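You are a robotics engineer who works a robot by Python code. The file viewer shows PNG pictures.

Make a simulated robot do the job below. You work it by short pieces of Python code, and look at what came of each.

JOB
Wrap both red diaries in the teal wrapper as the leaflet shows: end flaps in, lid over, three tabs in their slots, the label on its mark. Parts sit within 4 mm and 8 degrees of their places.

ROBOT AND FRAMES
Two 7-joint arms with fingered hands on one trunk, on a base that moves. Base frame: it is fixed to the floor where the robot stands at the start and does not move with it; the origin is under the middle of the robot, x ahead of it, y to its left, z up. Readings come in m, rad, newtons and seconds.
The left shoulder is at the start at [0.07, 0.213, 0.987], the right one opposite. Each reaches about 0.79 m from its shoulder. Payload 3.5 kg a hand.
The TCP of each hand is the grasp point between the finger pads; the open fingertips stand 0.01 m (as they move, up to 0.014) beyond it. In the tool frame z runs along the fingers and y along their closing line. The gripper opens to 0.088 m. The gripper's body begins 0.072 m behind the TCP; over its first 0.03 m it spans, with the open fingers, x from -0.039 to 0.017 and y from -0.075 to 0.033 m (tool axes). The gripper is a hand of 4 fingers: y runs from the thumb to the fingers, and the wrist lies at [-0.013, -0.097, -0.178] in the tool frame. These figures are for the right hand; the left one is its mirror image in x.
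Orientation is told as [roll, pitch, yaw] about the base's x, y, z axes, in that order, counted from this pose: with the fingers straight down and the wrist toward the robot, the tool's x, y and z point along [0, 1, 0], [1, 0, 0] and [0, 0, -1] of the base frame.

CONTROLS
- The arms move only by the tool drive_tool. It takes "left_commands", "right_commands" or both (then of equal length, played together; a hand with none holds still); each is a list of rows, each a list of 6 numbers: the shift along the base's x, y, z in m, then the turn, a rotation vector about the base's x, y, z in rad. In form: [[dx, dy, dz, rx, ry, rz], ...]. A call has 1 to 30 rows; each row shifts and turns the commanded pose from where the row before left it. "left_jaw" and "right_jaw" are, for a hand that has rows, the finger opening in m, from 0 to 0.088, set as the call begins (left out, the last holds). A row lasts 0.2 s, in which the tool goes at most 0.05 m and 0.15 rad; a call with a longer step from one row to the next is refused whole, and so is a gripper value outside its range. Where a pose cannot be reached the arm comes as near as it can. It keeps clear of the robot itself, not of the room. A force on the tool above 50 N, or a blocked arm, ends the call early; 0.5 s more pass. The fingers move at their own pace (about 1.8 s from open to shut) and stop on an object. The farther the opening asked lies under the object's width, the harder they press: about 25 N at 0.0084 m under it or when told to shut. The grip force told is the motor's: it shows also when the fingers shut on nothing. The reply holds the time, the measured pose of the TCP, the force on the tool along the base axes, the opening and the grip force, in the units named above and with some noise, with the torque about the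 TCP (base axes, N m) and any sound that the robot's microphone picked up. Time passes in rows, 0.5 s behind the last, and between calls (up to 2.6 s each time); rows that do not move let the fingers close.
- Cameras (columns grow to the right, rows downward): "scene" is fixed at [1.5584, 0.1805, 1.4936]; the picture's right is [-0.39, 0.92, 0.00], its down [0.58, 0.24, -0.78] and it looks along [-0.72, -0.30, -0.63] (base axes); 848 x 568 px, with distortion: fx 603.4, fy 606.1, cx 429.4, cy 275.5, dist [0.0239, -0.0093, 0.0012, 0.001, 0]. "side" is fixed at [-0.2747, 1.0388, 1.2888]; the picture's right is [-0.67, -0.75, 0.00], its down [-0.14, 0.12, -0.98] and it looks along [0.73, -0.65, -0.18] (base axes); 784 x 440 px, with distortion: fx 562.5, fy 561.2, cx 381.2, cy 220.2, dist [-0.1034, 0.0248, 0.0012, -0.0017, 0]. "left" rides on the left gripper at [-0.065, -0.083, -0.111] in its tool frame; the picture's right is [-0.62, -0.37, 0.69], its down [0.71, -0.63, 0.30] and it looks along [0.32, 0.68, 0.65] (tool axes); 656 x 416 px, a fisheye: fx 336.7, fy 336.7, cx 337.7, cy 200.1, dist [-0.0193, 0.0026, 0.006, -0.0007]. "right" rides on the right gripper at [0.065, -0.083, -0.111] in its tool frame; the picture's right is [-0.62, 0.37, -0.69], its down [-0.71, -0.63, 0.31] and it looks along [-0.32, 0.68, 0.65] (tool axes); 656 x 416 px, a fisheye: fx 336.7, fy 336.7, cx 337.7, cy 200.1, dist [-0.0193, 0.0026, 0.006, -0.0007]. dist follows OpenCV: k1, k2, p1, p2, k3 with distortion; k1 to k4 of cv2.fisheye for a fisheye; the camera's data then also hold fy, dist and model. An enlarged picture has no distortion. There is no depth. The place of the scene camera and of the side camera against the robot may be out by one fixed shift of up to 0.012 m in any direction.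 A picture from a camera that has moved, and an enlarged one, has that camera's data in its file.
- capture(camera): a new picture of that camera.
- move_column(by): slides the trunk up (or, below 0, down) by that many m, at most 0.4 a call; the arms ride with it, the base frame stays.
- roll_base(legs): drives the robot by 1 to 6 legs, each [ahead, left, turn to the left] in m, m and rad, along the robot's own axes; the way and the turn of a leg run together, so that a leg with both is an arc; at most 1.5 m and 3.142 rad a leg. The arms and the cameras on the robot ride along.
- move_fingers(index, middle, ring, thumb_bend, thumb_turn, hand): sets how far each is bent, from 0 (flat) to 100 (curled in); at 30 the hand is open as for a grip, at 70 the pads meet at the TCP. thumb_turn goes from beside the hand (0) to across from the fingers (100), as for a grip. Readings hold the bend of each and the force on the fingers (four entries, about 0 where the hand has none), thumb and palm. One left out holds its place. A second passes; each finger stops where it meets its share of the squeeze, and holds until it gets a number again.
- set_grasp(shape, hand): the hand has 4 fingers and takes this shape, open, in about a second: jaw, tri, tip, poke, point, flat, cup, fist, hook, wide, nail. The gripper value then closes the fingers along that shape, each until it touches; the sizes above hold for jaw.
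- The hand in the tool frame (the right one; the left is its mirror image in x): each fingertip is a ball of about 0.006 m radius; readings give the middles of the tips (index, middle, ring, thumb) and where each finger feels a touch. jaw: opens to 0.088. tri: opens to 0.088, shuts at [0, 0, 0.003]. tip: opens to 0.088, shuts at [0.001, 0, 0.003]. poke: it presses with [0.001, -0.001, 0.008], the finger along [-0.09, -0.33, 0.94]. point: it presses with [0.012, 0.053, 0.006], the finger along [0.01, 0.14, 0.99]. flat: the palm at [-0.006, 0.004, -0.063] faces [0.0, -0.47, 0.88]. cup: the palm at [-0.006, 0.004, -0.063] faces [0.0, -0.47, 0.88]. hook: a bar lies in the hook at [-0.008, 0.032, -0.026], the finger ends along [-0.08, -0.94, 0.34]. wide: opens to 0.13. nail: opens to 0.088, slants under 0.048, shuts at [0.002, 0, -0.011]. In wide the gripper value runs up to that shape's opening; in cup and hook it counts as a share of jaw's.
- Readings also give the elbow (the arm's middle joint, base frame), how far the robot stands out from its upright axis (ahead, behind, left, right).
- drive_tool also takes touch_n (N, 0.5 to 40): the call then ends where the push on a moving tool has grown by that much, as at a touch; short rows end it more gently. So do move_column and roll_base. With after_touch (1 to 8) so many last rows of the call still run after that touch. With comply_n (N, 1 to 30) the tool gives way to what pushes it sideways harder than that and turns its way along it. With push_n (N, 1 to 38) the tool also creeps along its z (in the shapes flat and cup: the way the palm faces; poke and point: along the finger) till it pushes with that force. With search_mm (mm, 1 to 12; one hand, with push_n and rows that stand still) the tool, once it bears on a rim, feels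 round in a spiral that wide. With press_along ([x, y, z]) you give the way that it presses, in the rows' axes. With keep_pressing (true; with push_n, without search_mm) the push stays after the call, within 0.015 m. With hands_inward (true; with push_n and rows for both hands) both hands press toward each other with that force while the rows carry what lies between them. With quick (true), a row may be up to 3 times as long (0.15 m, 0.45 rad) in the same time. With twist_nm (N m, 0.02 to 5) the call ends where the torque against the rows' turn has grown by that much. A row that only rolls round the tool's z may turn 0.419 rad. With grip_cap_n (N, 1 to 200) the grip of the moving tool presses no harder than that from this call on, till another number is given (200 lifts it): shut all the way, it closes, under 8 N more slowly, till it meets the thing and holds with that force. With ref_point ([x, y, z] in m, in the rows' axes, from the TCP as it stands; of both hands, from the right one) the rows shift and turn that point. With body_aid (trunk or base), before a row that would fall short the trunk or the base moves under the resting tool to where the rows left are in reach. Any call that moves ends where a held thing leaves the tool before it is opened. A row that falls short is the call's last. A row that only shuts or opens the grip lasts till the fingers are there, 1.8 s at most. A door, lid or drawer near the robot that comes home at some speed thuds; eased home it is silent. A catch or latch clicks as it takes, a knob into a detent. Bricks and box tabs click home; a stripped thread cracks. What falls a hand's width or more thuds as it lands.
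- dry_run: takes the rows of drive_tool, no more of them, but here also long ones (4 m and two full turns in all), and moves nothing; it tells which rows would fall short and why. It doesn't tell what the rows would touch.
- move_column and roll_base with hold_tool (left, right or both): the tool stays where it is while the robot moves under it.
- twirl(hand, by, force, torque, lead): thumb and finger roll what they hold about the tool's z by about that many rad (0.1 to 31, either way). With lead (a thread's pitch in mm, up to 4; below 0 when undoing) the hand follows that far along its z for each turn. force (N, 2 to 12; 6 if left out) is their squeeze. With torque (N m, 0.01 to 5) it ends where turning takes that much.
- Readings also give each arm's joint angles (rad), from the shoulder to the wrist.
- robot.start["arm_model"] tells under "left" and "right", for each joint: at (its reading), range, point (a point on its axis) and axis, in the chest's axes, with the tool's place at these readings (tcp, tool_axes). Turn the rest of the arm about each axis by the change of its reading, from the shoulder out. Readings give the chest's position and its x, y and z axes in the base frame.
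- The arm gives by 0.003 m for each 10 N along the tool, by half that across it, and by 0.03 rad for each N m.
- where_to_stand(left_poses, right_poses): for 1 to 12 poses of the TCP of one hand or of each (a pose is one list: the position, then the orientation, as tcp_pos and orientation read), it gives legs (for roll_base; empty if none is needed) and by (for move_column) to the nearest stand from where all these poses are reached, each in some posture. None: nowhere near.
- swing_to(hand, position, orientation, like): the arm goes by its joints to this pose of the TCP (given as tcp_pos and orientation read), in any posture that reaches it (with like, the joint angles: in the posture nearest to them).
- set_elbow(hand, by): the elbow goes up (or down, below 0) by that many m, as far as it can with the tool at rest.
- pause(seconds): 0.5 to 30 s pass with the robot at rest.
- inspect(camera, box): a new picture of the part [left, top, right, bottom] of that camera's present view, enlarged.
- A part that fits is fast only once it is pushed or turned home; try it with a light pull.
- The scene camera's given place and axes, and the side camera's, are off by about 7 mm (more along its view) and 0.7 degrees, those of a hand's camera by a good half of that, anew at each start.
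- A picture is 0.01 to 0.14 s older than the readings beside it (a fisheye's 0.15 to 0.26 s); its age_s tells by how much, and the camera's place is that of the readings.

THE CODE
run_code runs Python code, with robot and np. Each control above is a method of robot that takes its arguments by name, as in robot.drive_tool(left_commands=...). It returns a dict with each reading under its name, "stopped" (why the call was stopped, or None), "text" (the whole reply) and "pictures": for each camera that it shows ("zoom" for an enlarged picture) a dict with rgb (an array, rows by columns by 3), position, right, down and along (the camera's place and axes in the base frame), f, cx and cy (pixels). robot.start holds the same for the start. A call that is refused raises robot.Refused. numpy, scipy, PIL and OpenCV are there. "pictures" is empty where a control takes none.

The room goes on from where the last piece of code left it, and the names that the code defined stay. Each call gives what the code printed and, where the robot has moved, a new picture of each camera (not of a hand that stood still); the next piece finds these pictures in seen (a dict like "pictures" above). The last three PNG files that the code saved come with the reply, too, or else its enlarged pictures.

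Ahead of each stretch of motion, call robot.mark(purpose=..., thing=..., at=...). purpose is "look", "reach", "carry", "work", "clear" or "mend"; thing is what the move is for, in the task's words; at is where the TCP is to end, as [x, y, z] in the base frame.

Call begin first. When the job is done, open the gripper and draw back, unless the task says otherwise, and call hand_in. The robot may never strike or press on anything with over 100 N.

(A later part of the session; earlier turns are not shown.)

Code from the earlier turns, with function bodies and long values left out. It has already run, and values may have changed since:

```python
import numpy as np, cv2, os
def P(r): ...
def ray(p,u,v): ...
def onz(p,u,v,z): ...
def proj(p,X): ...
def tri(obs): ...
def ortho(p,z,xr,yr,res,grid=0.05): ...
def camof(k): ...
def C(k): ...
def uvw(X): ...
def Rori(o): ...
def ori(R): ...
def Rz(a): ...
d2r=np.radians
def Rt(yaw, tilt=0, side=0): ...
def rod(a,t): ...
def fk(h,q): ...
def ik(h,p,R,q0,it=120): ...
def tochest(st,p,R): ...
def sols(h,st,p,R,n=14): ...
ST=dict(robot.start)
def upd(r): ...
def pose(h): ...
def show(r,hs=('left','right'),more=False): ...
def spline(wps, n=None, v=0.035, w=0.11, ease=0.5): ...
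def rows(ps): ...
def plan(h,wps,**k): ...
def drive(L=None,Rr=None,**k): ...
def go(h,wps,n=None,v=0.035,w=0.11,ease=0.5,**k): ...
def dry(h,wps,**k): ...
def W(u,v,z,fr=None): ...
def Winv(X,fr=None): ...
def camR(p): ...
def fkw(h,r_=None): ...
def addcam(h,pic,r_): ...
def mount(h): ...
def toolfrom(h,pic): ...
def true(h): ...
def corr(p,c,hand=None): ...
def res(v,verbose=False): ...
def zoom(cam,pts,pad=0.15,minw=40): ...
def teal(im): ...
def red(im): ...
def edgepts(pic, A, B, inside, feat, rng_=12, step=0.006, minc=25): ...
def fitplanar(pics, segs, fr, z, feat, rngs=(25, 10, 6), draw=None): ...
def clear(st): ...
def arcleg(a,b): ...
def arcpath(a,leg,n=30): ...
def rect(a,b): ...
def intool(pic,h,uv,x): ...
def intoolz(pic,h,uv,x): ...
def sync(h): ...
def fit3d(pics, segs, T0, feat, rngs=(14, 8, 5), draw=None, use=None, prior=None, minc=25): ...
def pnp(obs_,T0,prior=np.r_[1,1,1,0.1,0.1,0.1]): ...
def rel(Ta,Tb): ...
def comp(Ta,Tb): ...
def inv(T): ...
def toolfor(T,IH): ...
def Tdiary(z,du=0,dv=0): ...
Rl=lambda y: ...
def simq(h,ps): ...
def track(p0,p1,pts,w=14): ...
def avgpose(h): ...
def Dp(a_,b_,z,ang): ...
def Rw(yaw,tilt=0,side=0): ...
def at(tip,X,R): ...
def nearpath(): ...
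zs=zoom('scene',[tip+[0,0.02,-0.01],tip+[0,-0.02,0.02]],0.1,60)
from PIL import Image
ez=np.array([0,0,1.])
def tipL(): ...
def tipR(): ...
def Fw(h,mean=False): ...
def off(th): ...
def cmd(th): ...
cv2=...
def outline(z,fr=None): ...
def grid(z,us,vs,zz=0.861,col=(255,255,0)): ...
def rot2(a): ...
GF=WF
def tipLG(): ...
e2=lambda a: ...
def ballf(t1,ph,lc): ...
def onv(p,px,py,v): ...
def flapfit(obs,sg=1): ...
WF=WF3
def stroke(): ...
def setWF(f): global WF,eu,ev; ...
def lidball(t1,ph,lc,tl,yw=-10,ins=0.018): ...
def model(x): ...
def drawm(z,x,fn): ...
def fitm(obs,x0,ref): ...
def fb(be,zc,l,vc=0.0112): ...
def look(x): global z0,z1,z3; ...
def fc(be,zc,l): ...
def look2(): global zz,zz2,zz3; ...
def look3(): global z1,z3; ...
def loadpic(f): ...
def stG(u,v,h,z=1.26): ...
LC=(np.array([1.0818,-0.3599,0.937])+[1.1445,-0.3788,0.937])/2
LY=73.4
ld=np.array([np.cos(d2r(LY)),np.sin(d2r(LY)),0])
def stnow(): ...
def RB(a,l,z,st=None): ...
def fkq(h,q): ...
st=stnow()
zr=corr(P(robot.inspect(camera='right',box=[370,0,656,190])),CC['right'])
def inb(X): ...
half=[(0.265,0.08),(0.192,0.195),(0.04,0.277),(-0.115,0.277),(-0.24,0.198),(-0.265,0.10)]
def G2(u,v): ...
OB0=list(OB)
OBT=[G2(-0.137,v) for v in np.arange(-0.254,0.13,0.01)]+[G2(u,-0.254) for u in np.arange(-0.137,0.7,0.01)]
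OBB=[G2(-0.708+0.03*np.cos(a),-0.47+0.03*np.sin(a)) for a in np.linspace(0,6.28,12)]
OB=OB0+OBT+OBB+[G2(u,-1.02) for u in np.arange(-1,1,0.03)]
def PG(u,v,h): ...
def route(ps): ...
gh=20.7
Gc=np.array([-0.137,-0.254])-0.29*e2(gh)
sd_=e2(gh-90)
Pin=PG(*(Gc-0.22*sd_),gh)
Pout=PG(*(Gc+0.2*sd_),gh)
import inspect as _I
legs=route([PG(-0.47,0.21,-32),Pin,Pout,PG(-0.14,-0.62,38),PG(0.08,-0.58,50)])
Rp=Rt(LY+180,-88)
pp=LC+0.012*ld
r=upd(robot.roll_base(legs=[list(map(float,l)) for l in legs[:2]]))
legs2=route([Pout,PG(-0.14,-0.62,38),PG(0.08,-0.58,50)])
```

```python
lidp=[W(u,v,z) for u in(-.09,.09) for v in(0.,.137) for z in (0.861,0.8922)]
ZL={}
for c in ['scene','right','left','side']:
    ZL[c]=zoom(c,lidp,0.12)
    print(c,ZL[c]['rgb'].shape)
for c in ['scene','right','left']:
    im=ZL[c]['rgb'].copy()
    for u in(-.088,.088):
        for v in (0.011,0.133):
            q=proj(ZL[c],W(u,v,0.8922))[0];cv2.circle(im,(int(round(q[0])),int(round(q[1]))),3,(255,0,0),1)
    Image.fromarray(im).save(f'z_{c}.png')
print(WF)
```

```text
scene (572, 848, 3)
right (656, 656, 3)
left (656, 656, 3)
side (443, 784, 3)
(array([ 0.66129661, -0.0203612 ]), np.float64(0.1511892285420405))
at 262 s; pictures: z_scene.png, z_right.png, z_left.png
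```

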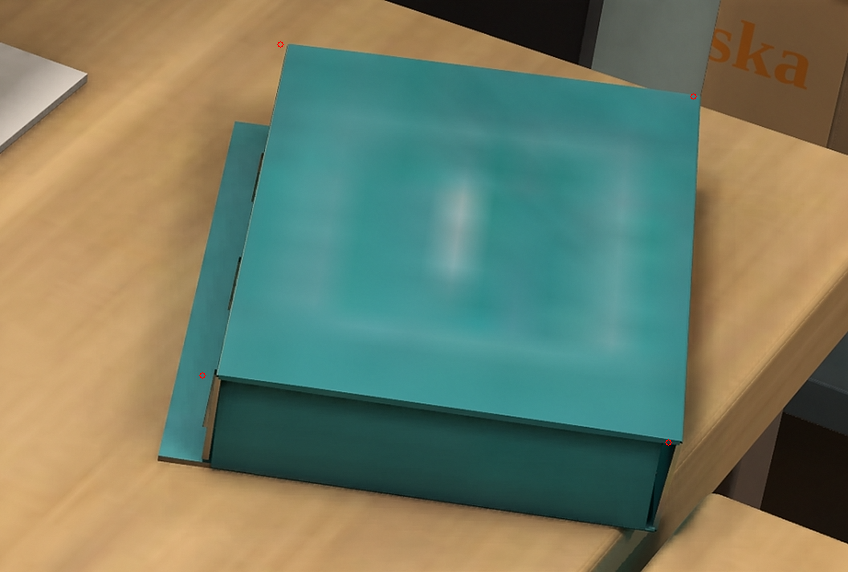

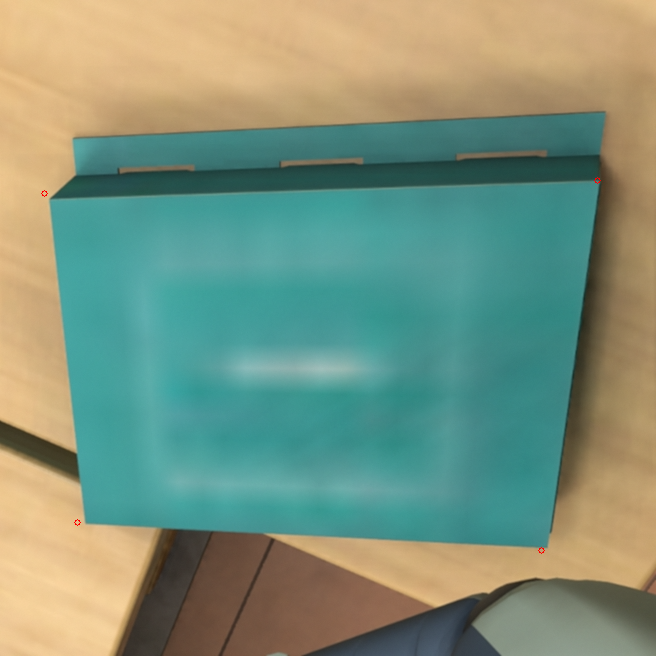

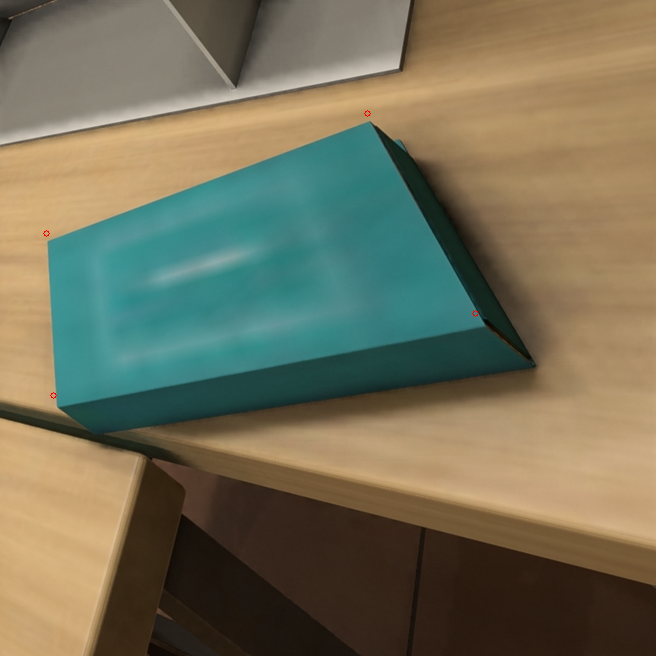

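```python
cs={'scene':[(288,45),(700,94),(682,440),(217,375)],'right':[(598,181),(549,547),(86,523),(50,199)],'left':[(372,122),(487,321),(57,406),(48,241)]}
for c in cs:
    print(c,[np.round(Winv(onz(ZL[c],*q,0.8922))[:2],4).tolist() for q in cs[c]])
outs=[]
for c in ['scene','right']:
    H=cv2.getPerspectiveTransform(np.float32(cs[c]),np.float32([(0,0),(0,122*4),(176*4,122*4),(176*4,0)]))
    w=cv2.warpPerspective(ZL[c]['rgb'],H,(176*4,122*4)).astype(float)
    g=w[...,0];g=g-cv2.GaussianBlur(g,(0,0),30)
    pu=g[150:200,:].mean(0)+g[290:340,:].mean(0);pv=g[:,170:240].mean(1)+g[:,470:540].mean(1)
    print(c,'u peaks',(80+np.argmax(pu[80:200]))/4,(500+np.argmax(pu[500:620]))/4,'v peaks',(40+np.argmax(pv[40:140]))/4,(350+np.argmax(pv[350:450]))/4)
    cc=np.clip(w[200:290,230:480,0]-np.percentile(w[200:290,230:480,0],60),0,None);yy,xx=np.mgrid[200:290,230:480];print(' text centre',(cc*xx).sum()/cc.sum()/4,(cc*yy).sum()/cc.sum()/4)
    outs.append(np.clip(128+g*7,0,255).astype(np.uint8))
Image.fromarray(np.vstack(outs)).save('rect.png')
```

```text
scene [[-0.0878, 0.0133], [-0.0897, 0.1349], [0.0863, 0.1364], [0.0873, 0.0149]]
right [[-0.0885, 0.0114], [-0.0904, 0.1316], [0.0843, 0.1333], [0.0861, 0.0129]]
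left [[-0.0882, 0.018], [-0.09, 0.1372], [0.0856, 0.1402], [0.087, 0.019]]
scene u peaks 37.25 144.25 v peaks 22.0 102.0
 text centre 88.14805009877361 57.17955361350942
right u peaks 38.25 145.25 v peaks 22.0 102.5
 text centre 89.15601374733124 57.502487679948494
at 262 s; pictures: rect.png
```

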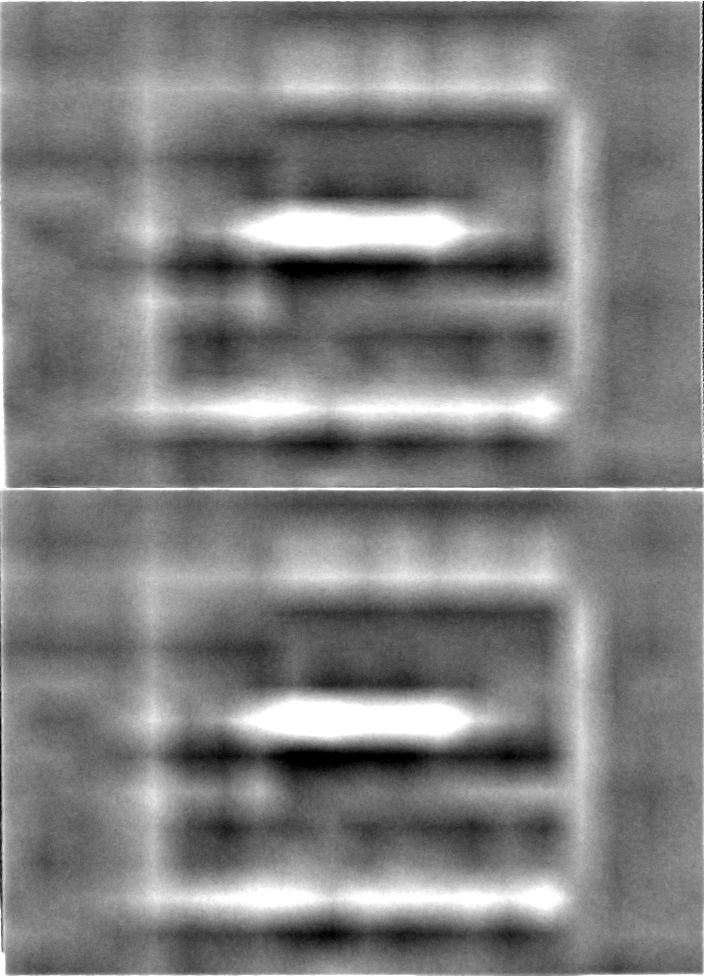

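```python
LIDC=W(-0.001,0.0749,0.8922);LIDA=WF[1]+d2r(0.55);ZL0=ZL
print(ST['stands out'])
# check hand heights along the way, then drive the gap
r=upd(robot.roll_base(legs=[list(map(float,l)) for l in legs2[:2]]));show(r,more=True)
print(PG(-0.14,-0.62,38))
legs3=route([PG(0.08,-0.58,50)])
```

```text
[0.516, 0.265, 0.54, 0.405]
t 266.7 stopped: None
left p [0.6662, -0.164, 1.1993] o [0.2, -37.8, -38.0] F [0.2, 0.5, 0.1] w 0.0001 g 0.2 ff [0.0, 0.1, 0.0, 0.0, 0.0, 0.0]
   q [2.759, 0.75, -0.485, 1.854, -1.107, -0.56, -1.15] el [0.3381, -0.1361, 1.4443] 
   tips [[-0.0121, 0.0532, 0.0003], [0.0087, -0.0063, -0.0476], [0.0209, -0.0083, -0.0524], [-0.0161, 0.0266, -0.0222]] [29.0, 100.0, 100.0, 98.0, 87.0]
right p [0.8059, -0.4002, 1.2197] o [1.5, 84.9, -118.0] F [0.6, -0.6, 0.7] w 0.0329 g 0.1 ff [0.1, 0.1, 0.0, 0.0, 0.0, 0.0]
   q [2.002, 0.576, 1.606, 2.157, 1.112, 0.246, 2.539] el [0.7588, -0.7994, 1.3732] 
   tips [[0.0056, 0.0223, 0.0026], [-0.0093, 0.0229, 0.0024], [-0.0227, 0.0225, -0.0005], [0.0007, -0.0225, 0.0016]] [55.0, 55.0, 55.0, 55.0, 100.0]
base [0.3418, -0.5937, 0.395] chest [0.3441, -0.5902, 1.2618] [0.517, 0.265, 0.538, 0.407]
[ 0.34365581 -0.59130126  0.40268896]
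[ 0.19  -0.122  0.217] clear [0.089 0.054 0.054]
at 267 s; pictures: scene, right, left, side
```

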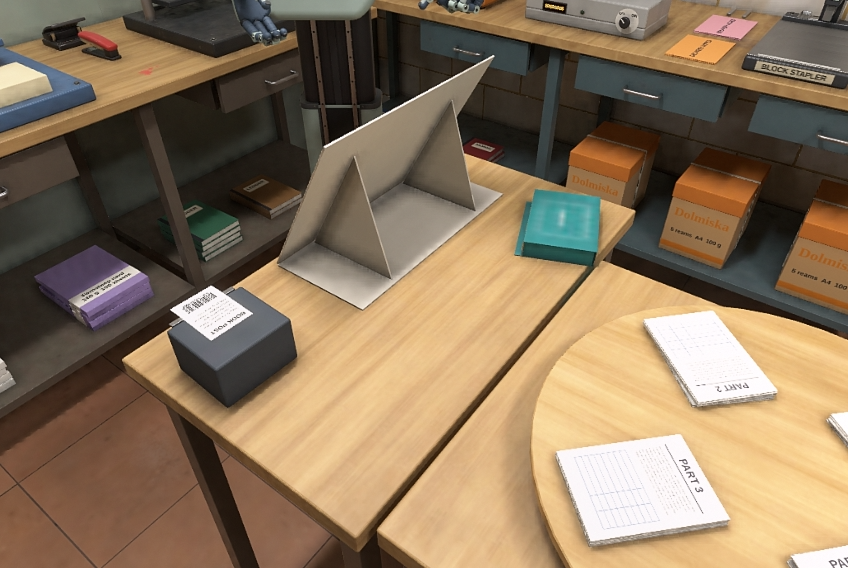

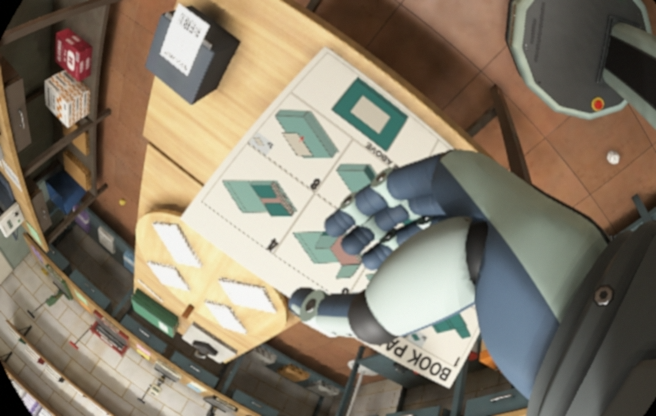

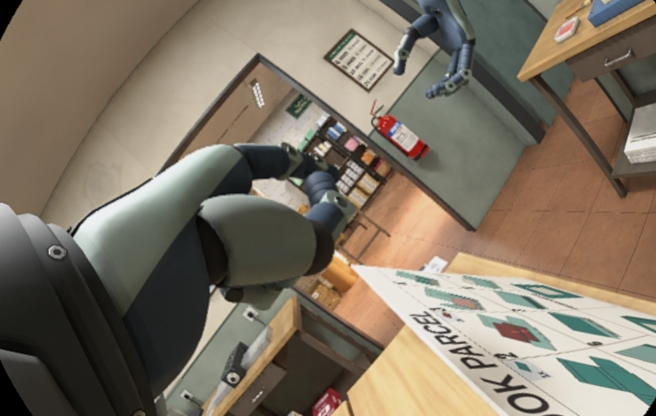

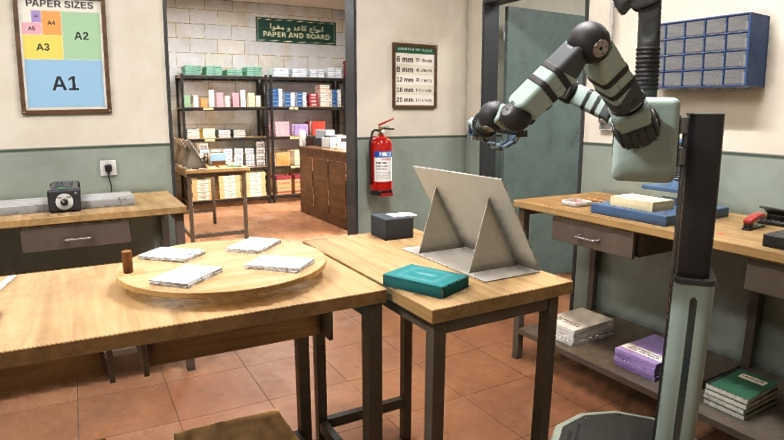

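```python
z1=P(robot.inspect(camera='right',box=[180,30,480,330]));Image.fromarray(z1['rgb']).rotate(215,expand=False).save('a.png')
labp=[np.r_[x[:2],0.937] for x in (labA,labB,labC,labD)]
zr=zoom('right',labp,0.8);zs=zoom('scene',labp,0.6)
for z,n in((zr,'b.png'),(zs,'c.png')):
    im=z['rgb'].copy()
    for q in proj(z,labp):cv2.circle(im,(int(round(q[0])),int(round(q[1]))),4,(255,0,0),1)
    Image.fromarray(im).save(n)
print(labp,pp,ld,LC)
st=stG(0.08,-0.58,50)
for s in sols('right',st,pp,Rp,30)[:40:3]:print(s)
```

```text
Traceback (most recent call last):
  File "code158", line 2, in <module>
    labp=[np.r_[x[:2],0.937] for x in (labA,labB,labC,labD)]
                                       ^^^^
NameError: name 'labA' is not defined
at 267 s; pictures: a.png
```

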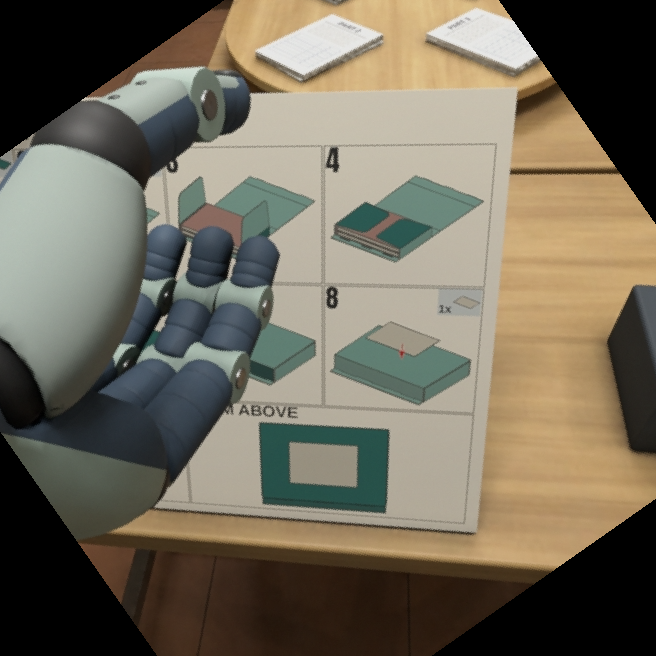

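```python
labA=np.array([1.108,-0.269,0.937])
labp=[np.r_[x[:2],0.937] for x in (labA,labB,labC,labD)]
zr=zoom('right',labp,0.8);zs=zoom('scene',labp,0.6)
for z,n in((zr,'b.png'),(zs,'c.png')):
    im=z['rgb'].copy()
    for q in proj(z,labp):cv2.circle(im,(int(round(q[0])),int(round(q[1]))),4,(255,0,0),1)
    Image.fromarray(im).save(n)
print(labp,pp,ld,LC)
st=stG(0.08,-0.58,50)
for s in sols('right',st,pp,Rp,30)[:40:3]:print(s)
```

```text
Traceback (most recent call last):
  File "code159", line 2, in <module>
    labp=[np.r_[x[:2],0.937] for x in (labA,labB,labC,labD)]
                                            ^^^^
NameError: name 'labB' is not defined
at 267 s; pictures: none, as the robot has not moved
```

```python
labp=[np.array(x) for x in ((1.108,-0.269,0.937),(1.1711,-0.2884,0.937),(1.0818,-0.3599,0.937),(1.1445,-0.3788,0.937))]
zr=zoom('right',labp,0.8);zs=zoom('scene',labp,0.6)
for z,n in((zr,'b.png'),(zs,'c.png')):
    im=z['rgb'].copy()
    for q in proj(z,labp):cv2.circle(im,(int(round(q[0])),int(round(q[1]))),4,(255,0,0),1)
    Image.fromarray(im).save(n)
print(pp,ld,LC,LY)
st=stG(0.08,-0.58,50)
for s in sols('right',st,pp,Rp,30)[:40:3]:print(s)
```

```text
[ 1.11657826 -0.35785013  0.937     ] [0.28568837 0.95832257 0.        ] [ 1.11315 -0.36935  0.937  ] 73.4
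(0.87, [1.73, 0.48, 0.46, 1.65, -0.29, 0.3, 1.93], [1.04, -0.69, 1.28])
(0.86, [1.48, 0.71, 0.96, 1.65, 0.01, 0.27, 1.64], [1.04, -0.75, 1.22])
(0.58, [0.83, 0.77, 1.98, 1.63, 0.47, 0.35, 1.18], [1.0, -0.79, 1.11])
(0.37, [1.82, -0.03, -0.18, 1.6, -0.74, 0.49, 2.42], [0.98, -0.57, 1.31])
(0.02, [0.41, -0.38, -2.48, 1.55, 1.04, 1.21, -0.25], [0.8, -0.59, 1.01])
(0.0, [0.38, -0.3, -2.57, 1.54, 1.09, 1.15, -0.11], [0.81, -0.61, 1.0])
at 267 s; pictures: b.png, c.png
```

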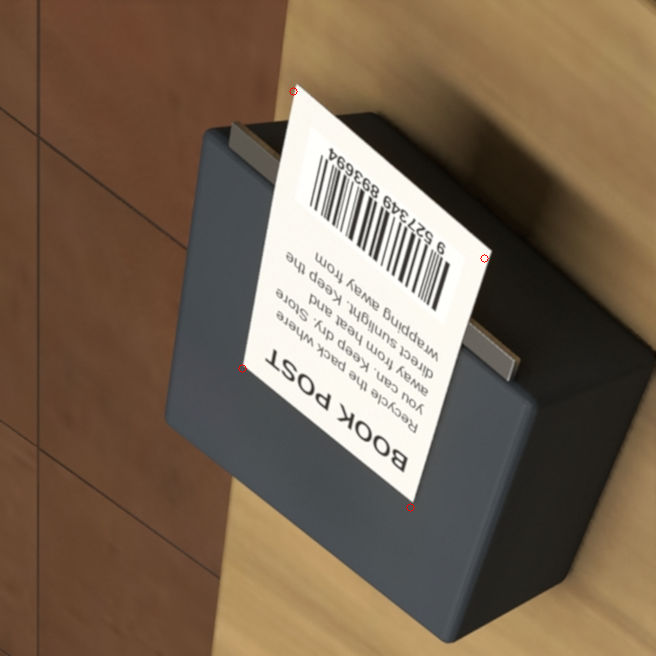

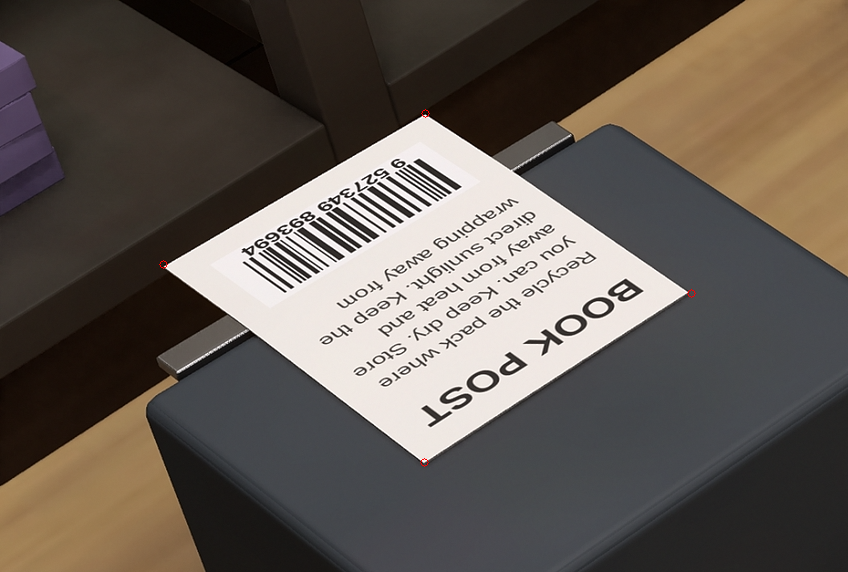

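```python
ps=[(690,293),(425,462),(425,114),(165,265)];pr=[(413,502),(244,368),(491,252),(297,85)]
for a,b in zip(ps,pr):
    X,e=tri([(zs,*a),(zr,*b)]);print(X.round(4),e)
def LF(X):
    d=np.array(X)-LC;return np.round([d@ld,d@np.cross(ez,ld),X[2]],4)
for a,b in [((553,122),(520,360)),((572,136),(511,379)),((158,357),(236,122)),((177,374),(230,143))]:
    X,e=tri([(zs,*a),(zr,*b)]);print('bar',LF(X),e)
r=upd(robot.roll_base(legs=[list(map(float,l)) for l in legs3]));show(r,more=True)
```

```text
[ 1.1076 -0.2703  0.9359] [0.0004, 0.0004]
[ 1.1708 -0.2886  0.9366] [0.0, 0.0]
[ 1.0807 -0.3615  0.9352] [0.0002, 0.0002]
[ 1.1438 -0.3801  0.9355] [0.0004, 0.0004]
bar [0.0215 0.0508 0.934 ] [0.0001, 0.0001]
bar [0.0291 0.0503 0.9342] [0.0002, 0.0002]
bar [ 0.0222 -0.049   0.9348] [0.0004, 0.0004]
bar [ 0.0296 -0.0495  0.9348] [0.0007, 0.0007]
t 269.1 stopped: None
left p [0.7913, -0.1256, 1.1994] o [0.2, -37.8, -25.8] F [0.0, -0.2, -0.6] w 0.0001 g 0.0 ff [0.0, 0.0, 0.0, 0.1, 0.0, 0.0]
   q [2.759, 0.75, -0.487, 1.854, -1.107, -0.56, -1.15] el [0.4647, -0.1627, 1.4439] 
   tips [[-0.0121, 0.0532, 0.0003], [0.0087, -0.0063, -0.0476], [0.0209, -0.0083, -0.0524], [-0.0161, 0.0266, -0.0222]] [29.0, 100.0, 100.0, 98.0, 87.0]
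right p [0.9779, -0.3268, 1.2207] o [1.8, 84.9, -105.6] F [-0.2, -0.9, -0.8] w 0.0329 g 0.1 ff [0.1, 0.1, 0.1, 0.1, 0.0, 0.0]
   q [2.002, 0.576, 1.606, 2.157, 1.112, 0.246, 2.539] el [1.0142, -0.7245, 1.3742] 
   tips [[0.0056, 0.0223, 0.0026], [-0.0093, 0.0229, 0.0024], [-0.0227, 0.0225, -0.0005], [0.0007, -0.0225, 0.0016]] [55.0, 55.0, 55.0, 55.0, 100.0]
base [0.5624, -0.6133, 0.604] chest [0.5665, -0.6099, 1.2622] [0.516, 0.265, 0.538, 0.407]
at 269 s; pictures: scene, right, left, side
```

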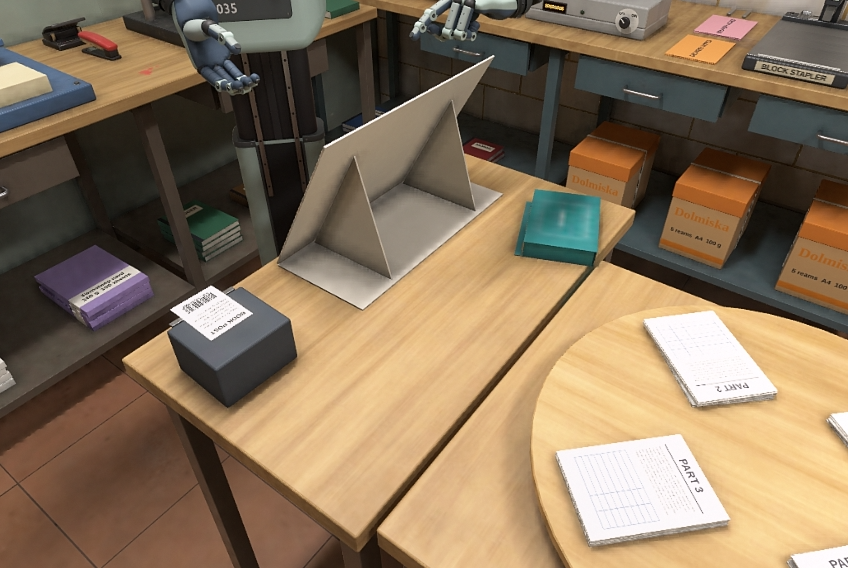

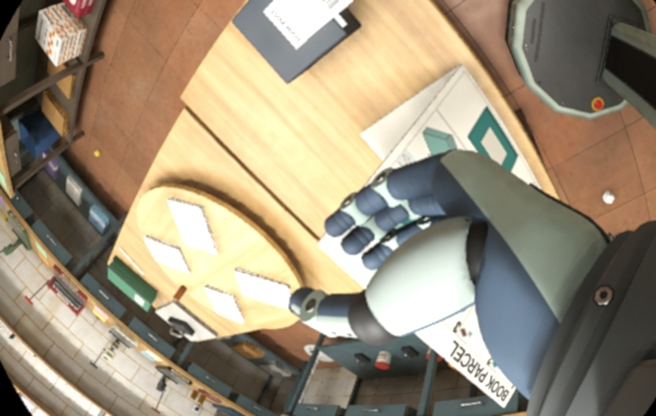

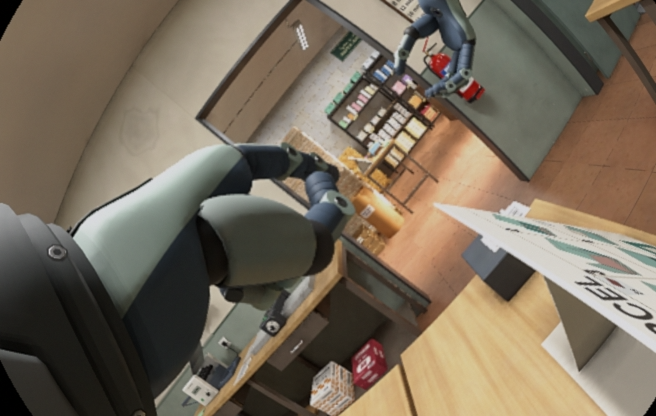

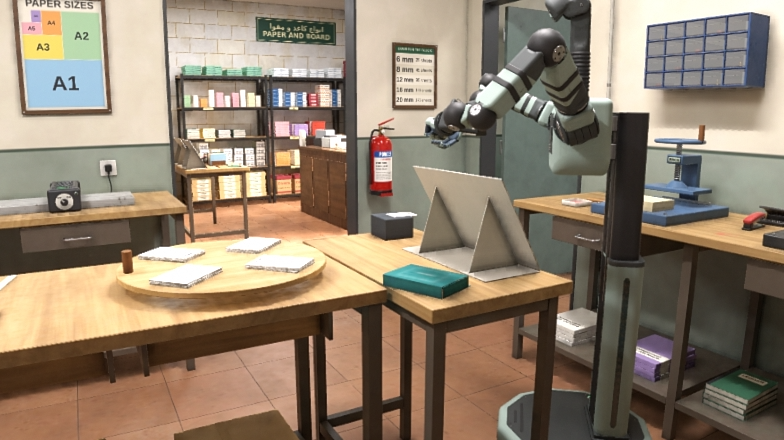

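```python
LC=np.array([1.1124,-0.3705,0.9358]);LY=73.7;ld=np.array([np.cos(d2r(LY)),np.sin(d2r(LY)),0])
pp=LC+0.0095*ld+[0,0,0.0007];Rp=Rt(LY+180,-89.5)
pre=pp-0.032*ld
robot.mark(purpose='reach',thing='label on the printer',at=pp.tolist())
wps=[((1.05,-0.385,1.16),Rt(LY+180,-86)),(pre-0.022*ld+[-0.004,0,0.085],Rt(LY+180,-88)),(pre-0.012*ld+[0,0,0.015],Rp),(pre,Rp)]
ps_=spline([pose('right')]+[(np.array(p,float),R) for p,R in wps],v=0.035,w=0.11,ease=0.5)
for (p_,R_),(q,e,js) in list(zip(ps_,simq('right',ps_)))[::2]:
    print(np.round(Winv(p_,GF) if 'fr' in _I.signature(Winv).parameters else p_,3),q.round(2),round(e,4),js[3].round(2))
dry('right',wps)
```

```text
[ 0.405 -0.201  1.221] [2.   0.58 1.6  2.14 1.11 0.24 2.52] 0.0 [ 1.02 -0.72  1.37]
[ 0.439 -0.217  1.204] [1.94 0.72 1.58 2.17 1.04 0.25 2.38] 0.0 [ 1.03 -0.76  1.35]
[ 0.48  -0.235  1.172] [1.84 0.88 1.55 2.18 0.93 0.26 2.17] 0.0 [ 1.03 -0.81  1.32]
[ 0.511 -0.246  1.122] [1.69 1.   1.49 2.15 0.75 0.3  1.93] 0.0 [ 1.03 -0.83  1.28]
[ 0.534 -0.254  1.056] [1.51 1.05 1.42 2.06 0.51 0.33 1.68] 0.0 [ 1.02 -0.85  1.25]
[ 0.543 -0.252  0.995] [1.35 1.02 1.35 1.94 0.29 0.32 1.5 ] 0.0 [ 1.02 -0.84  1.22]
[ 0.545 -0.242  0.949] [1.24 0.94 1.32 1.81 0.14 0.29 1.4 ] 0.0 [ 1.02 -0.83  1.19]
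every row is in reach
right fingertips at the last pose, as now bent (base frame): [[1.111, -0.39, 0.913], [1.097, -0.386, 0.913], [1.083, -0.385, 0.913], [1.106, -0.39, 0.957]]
at 269 s; pictures: scene, side
```

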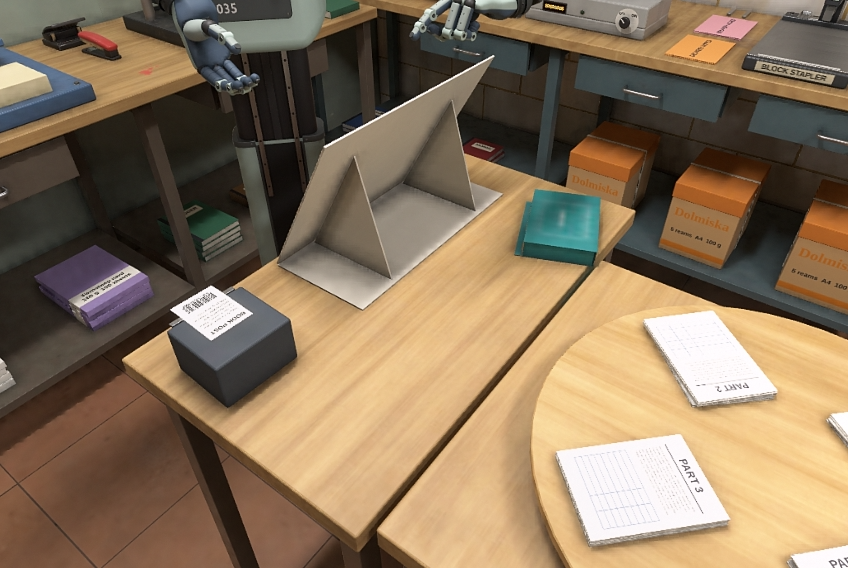

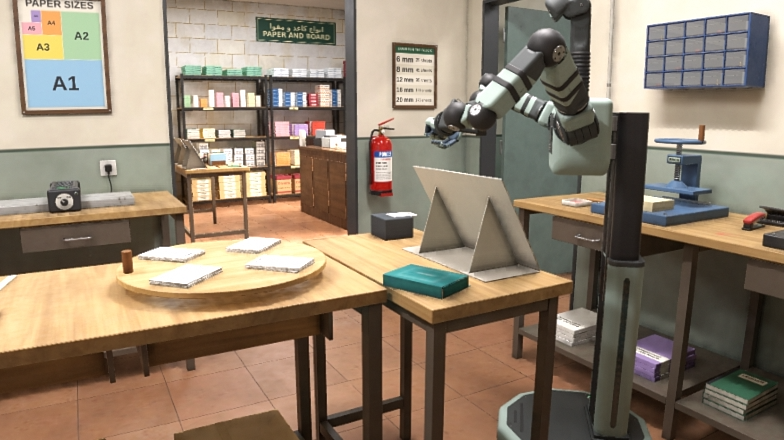

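```python
r=go('right',wps);show(r,('right',),True)
labp=[np.array(x) for x in ((1.1076,-0.2703,0.9359),(1.1708,-0.2886,0.9362),(1.0807,-0.3615,0.9355),(1.1438,-0.3801,0.9355))]
def tipsW(h):
    p,R=avgpose(h);return [p+R@np.array(t) for t in ST[h+'_fingertips']]
T=tipsW('right');print([LF(t).tolist() for t in T])
zr=zoom('right',labp+T,0.25);zs=zoom('scene',labp+T,0.3)
for z,n in((zr,'b.png'),(zs,'c.png')):
    im=z['rgb'].copy()
    for q in proj(z,labp+T):cv2.circle(im,(int(round(q[0])),int(round(q[1]))),4,(255,0,0),1)
    Image.fromarray(im).save(n)
```

```text
t 272.1 stopped: None
right p [1.1057, -0.3934, 0.9346] o [5.0, 89.4, -101.1] F [0.1, -0.8, 0.0] w 0.0329 g 0.0 ff [0.0, 0.1, 0.0, 0.0, 0.0, 0.0]
   q [1.236, 0.895, 1.29, 1.766, 0.105, 0.29, 1.401] el [1.0218, -0.8154, 1.1809] 
   tips [[0.0056, 0.0223, 0.0026], [-0.0093, 0.0229, 0.0024], [-0.0227, 0.0225, -0.0005], [0.0007, -0.0225, 0.0016]] [55.0, 55.0, 55.0, 55.0, 100.0]
  >> right joints allow a turn about the tool's z of: [2.618, -2.443]
base [0.5623, -0.6134, 0.604] chest [0.5665, -0.6104, 1.2612] [0.586, 0.265, 0.538, 0.497]
[[-0.0228, -0.0047, 0.914], [-0.0231, 0.0102, 0.9134], [-0.026, 0.0236, 0.9138], [-0.0234, 0.0002, 0.9588]]
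at 272 s; pictures: scene, right, side, b.png, c.png
```

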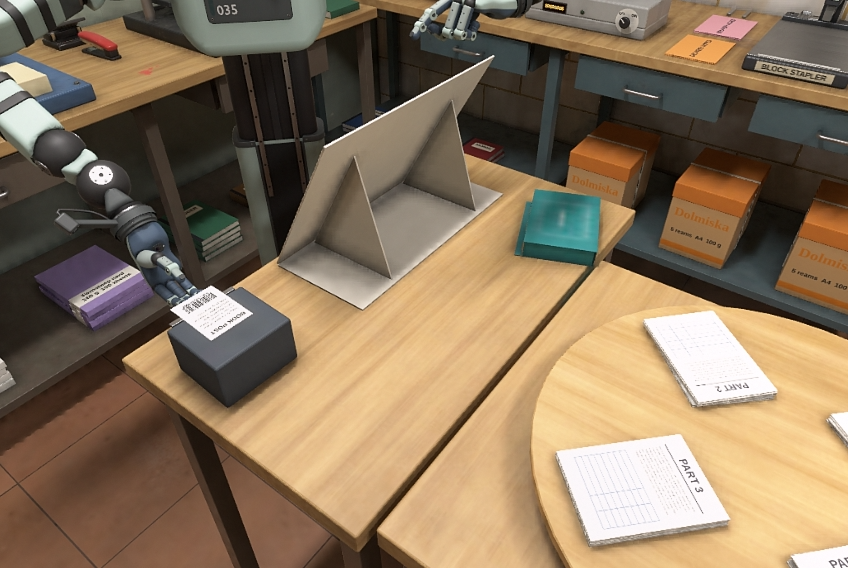

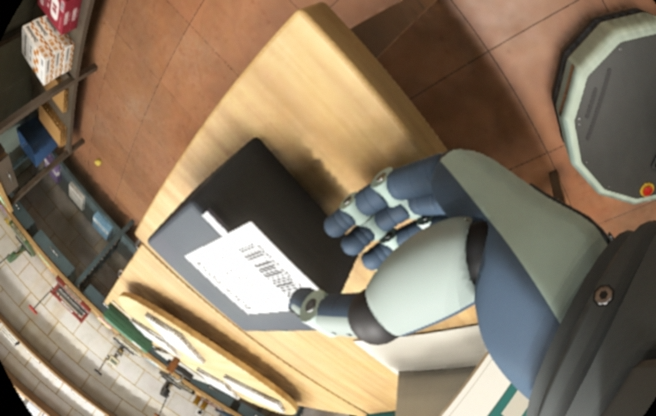

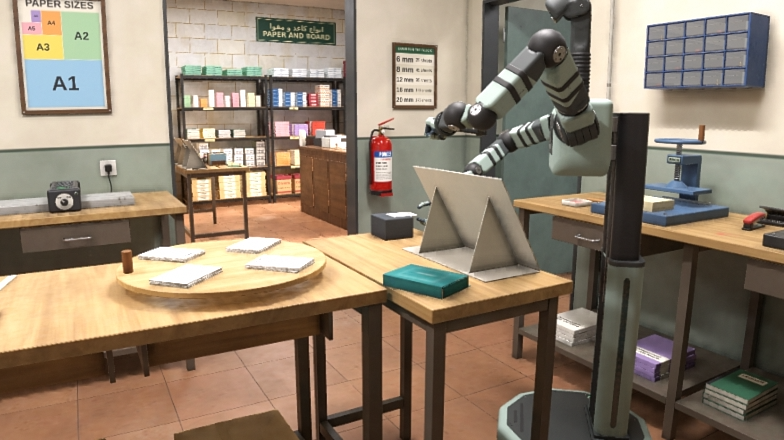

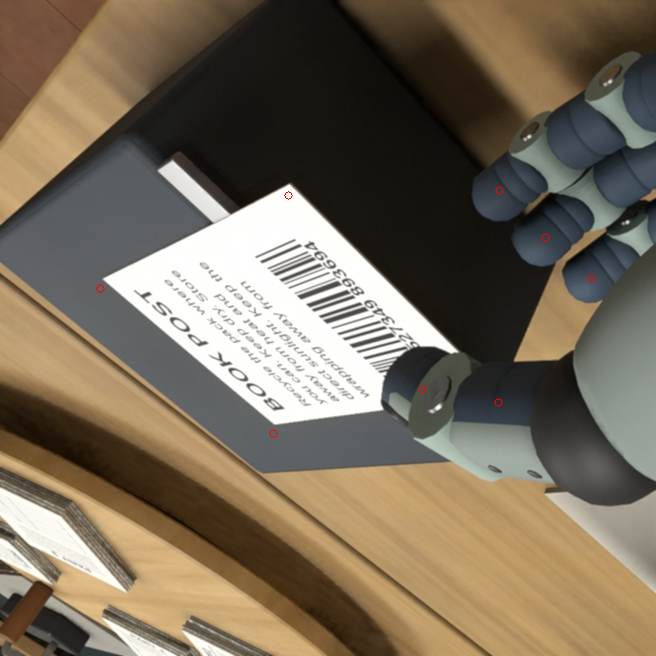

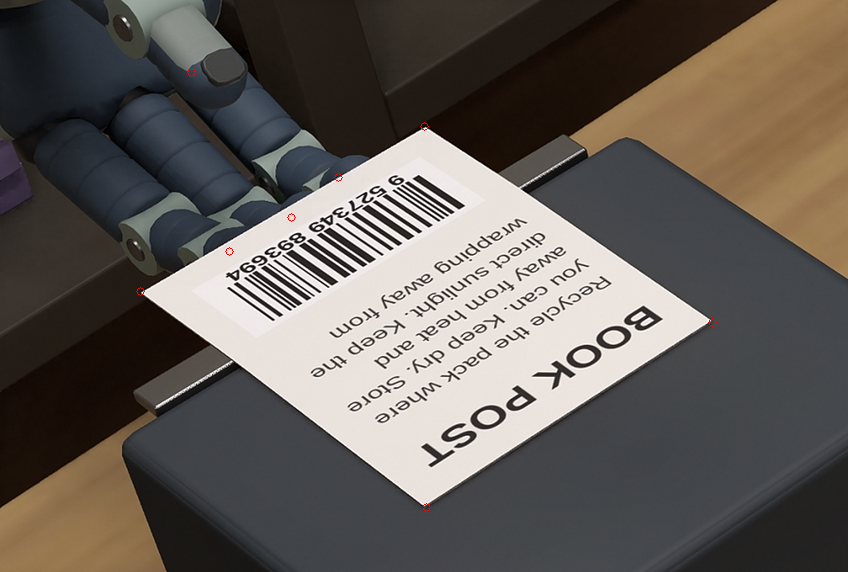

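```python
from scipy.optimize import least_squares
ps=[(711,321),(426,506),(424,127),(145,291)]
for zlab in (0.9358,):
    Lw=[onz(zs,*q,zlab) for q in ps];print([LF(x).tolist() for x in Lw],np.linalg.norm(Lw[0]-Lw[1]),np.linalg.norm(Lw[0]-Lw[2]),np.linalg.norm(Lw[1]-Lw[3]))
ph,Rh=avgpose('right');print('avg',LF(ph),'read',LF(pose('right')[0]),'true',LF(true('right')[0]))
def res(d):
    a=(proj(zr,[Lw[0]-d,Lw[1]-d,Lw[3]-d])-np.array([(275,424),(104,279),(290,184)])).ravel()
    b=(proj(zs,T[3]+d)-[213,78]).ravel()*0.7
    return np.r_[a,b]
s=least_squares(res,np.zeros(3),x_scale=1e-3);print(s.x.round(4),s.fun.round(1),LF(ph+s.x))
s2=least_squares(lambda d:res(d)[:6],np.zeros(3),x_scale=1e-3);print(s2.x.round(4),s2.fun.round(1),LF(ph+s2.x))
zt=zoom('scene',T+[labp[2],labp[3]],0.4);im=zt['rgb'].copy()
for t in T:
    q=proj(zt,t+s.x)[0];rr=0.006*zt['f']/np.linalg.norm(t-zt['position']);cv2.circle(im,(int(q[0]),int(q[1])),int(rr),(255,0,0),1)
Image.fromarray(im).save('c.png')
```

```text
[[0.0945, 0.0328, 0.9358], [0.0945, -0.0328, 0.9358], [0.0005, 0.0325, 0.9358], [0.0007, -0.0324, 0.9358]] 0.06560764205689221 0.09395553462520186 0.09374139409230756
avg [-2.520e-02  9.000e-04  9.363e-01] read [-0.0239  0.      0.9346] true [-2.390e-02  5.000e-04  9.359e-01]
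[-0.0009  0.005   0.0001] [ 2.2  2.9 -1.8 -1.1  0.4  0.1  0.5 -2.3] [-0.0207  0.0032  0.9364]
[-0.0011  0.0024  0.0014] [ 1.5  0.6 -0.3 -1.7 -0.8  0.9] [-0.0232  0.0026  0.9377]
at 272 s; pictures: c.png
```

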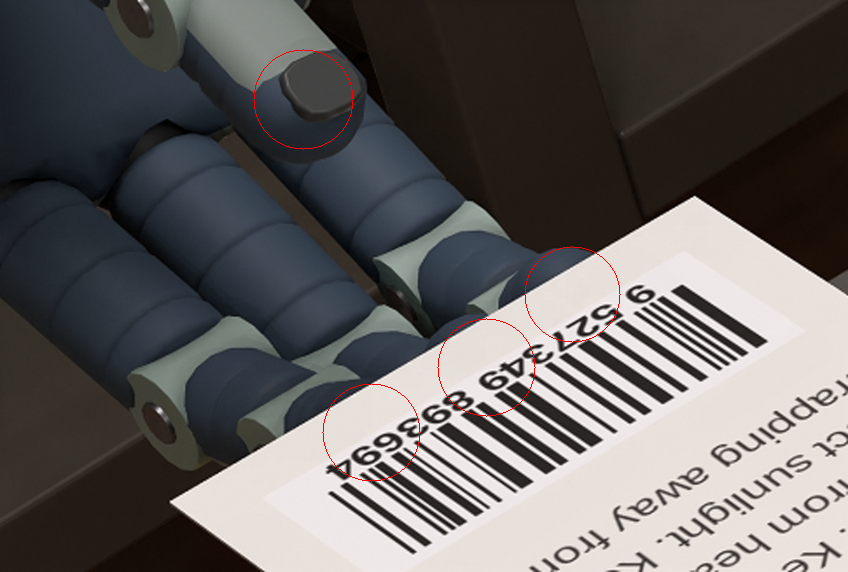

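```python
ln=np.cross(ez,ld)
d=0.0303*ld-0.003*ln+[0,0,-0.0003]
rw=[list(d*f)+[0,0,0] for f in (0.2,0.35,0.3,0.15)]
r=drive(Rr=rw,right_jaw=0.018,grip_cap_n=10);show(r,('right',),True)
T=tipsW('right');print([LF(t+s.x).tolist() for t in T])
zs=zoom('scene',labp+T,0.3);Image.fromarray(zs['rgb']).save('c0.png')
if r['stopped'] is None and np.linalg.norm(ST['right_contact_force'])<2.5:
    r=drive(Rr=[[0]*6],right_jaw=0.0,grip_cap_n=10);show(r,('right',),True)
zr=zoom('right',labp+T,0.25);zs=zoom('scene',labp+T,0.3)
for z,n in((zr,'b.png'),(zs,'c.png')):
    im=z['rgb'].copy()
    for q in proj(z,Lw):cv2.circle(im,(int(round(q[0])),int(round(q[1]))),4,(255,0,0),1)
    Image.fromarray(im).save(n)
```

```text
t 273.4 stopped: None
right p [1.1172, -0.3654, 0.9353] o [2.5, 89.5, -103.6] F [0.2, -0.3, 0.5] w 0.0203 g 0.1 ff [0.0, 0.1, 0.2, 0.1, 0.1, 0.1]
   q [1.253, 0.801, 1.304, 1.66, 0.14, 0.269, 1.442] el [1.0264, -0.7844, 1.1823] 
   tips [[0.0051, 0.0138, 0.0035], [-0.0095, 0.0138, 0.0032], [-0.0226, 0.016, -0.0002], [-0.0005, -0.0152, 0.002]] [63.0, 63.0, 62.0, 60.0, 100.0]
  >> right joints allow a turn about the tool's z of: [2.793, -2.269]
base [0.5623, -0.6134, 0.604] chest [0.5663, -0.6109, 1.2612] [0.612, 0.265, 0.538, 0.477]
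[[0.0128, -0.0051, 0.9228], [0.0125, 0.0095, 0.9228], [0.0091, 0.0226, 0.9207], [0.0116, 0.0005, 0.9518]]
t 275.0 stopped: None
right p [1.1175, -0.3651, 0.9349] o [4.8, 89.4, -101.5] F [1.0, 0.8, -0.3] w 0.0 g 9.7 ff [4.3, 3.8, 0.1, 0.0, 7.8, 0.0]
   q [1.253, 0.799, 1.304, 1.66, 0.14, 0.269, 1.442] el [1.0264, -0.7844, 1.1823] 
   tips [[0.0041, 0.004, 0.002], [-0.0084, 0.0029, 0.0031], [-0.023, -0.0011, 0.0009], [-0.0001, -0.005, 0.0016]] [71.0, 71.0, 72.0, 70.0, 100.0]
  >> left_mean force: [-0.06, 0.05, -0.17]
  >> right_mean force: [-0.05, 0.13, 0.03]
  >> right_touch: [[0.0049, -0.0012, 0.0013], [-0.0091, -0.0004, 0.0033], -, [0.0012, -0.0009, 0.0019]]
  >> right joints allow a turn about the tool's z of: [2.793, -2.269]
base [0.5623, -0.6133, 0.604] chest [0.5665, -0.6105, 1.2612] [0.612, 0.265, 0.538, 0.477]
at 275 s; pictures: scene, right, side, c0.png, b.png, c.png
```

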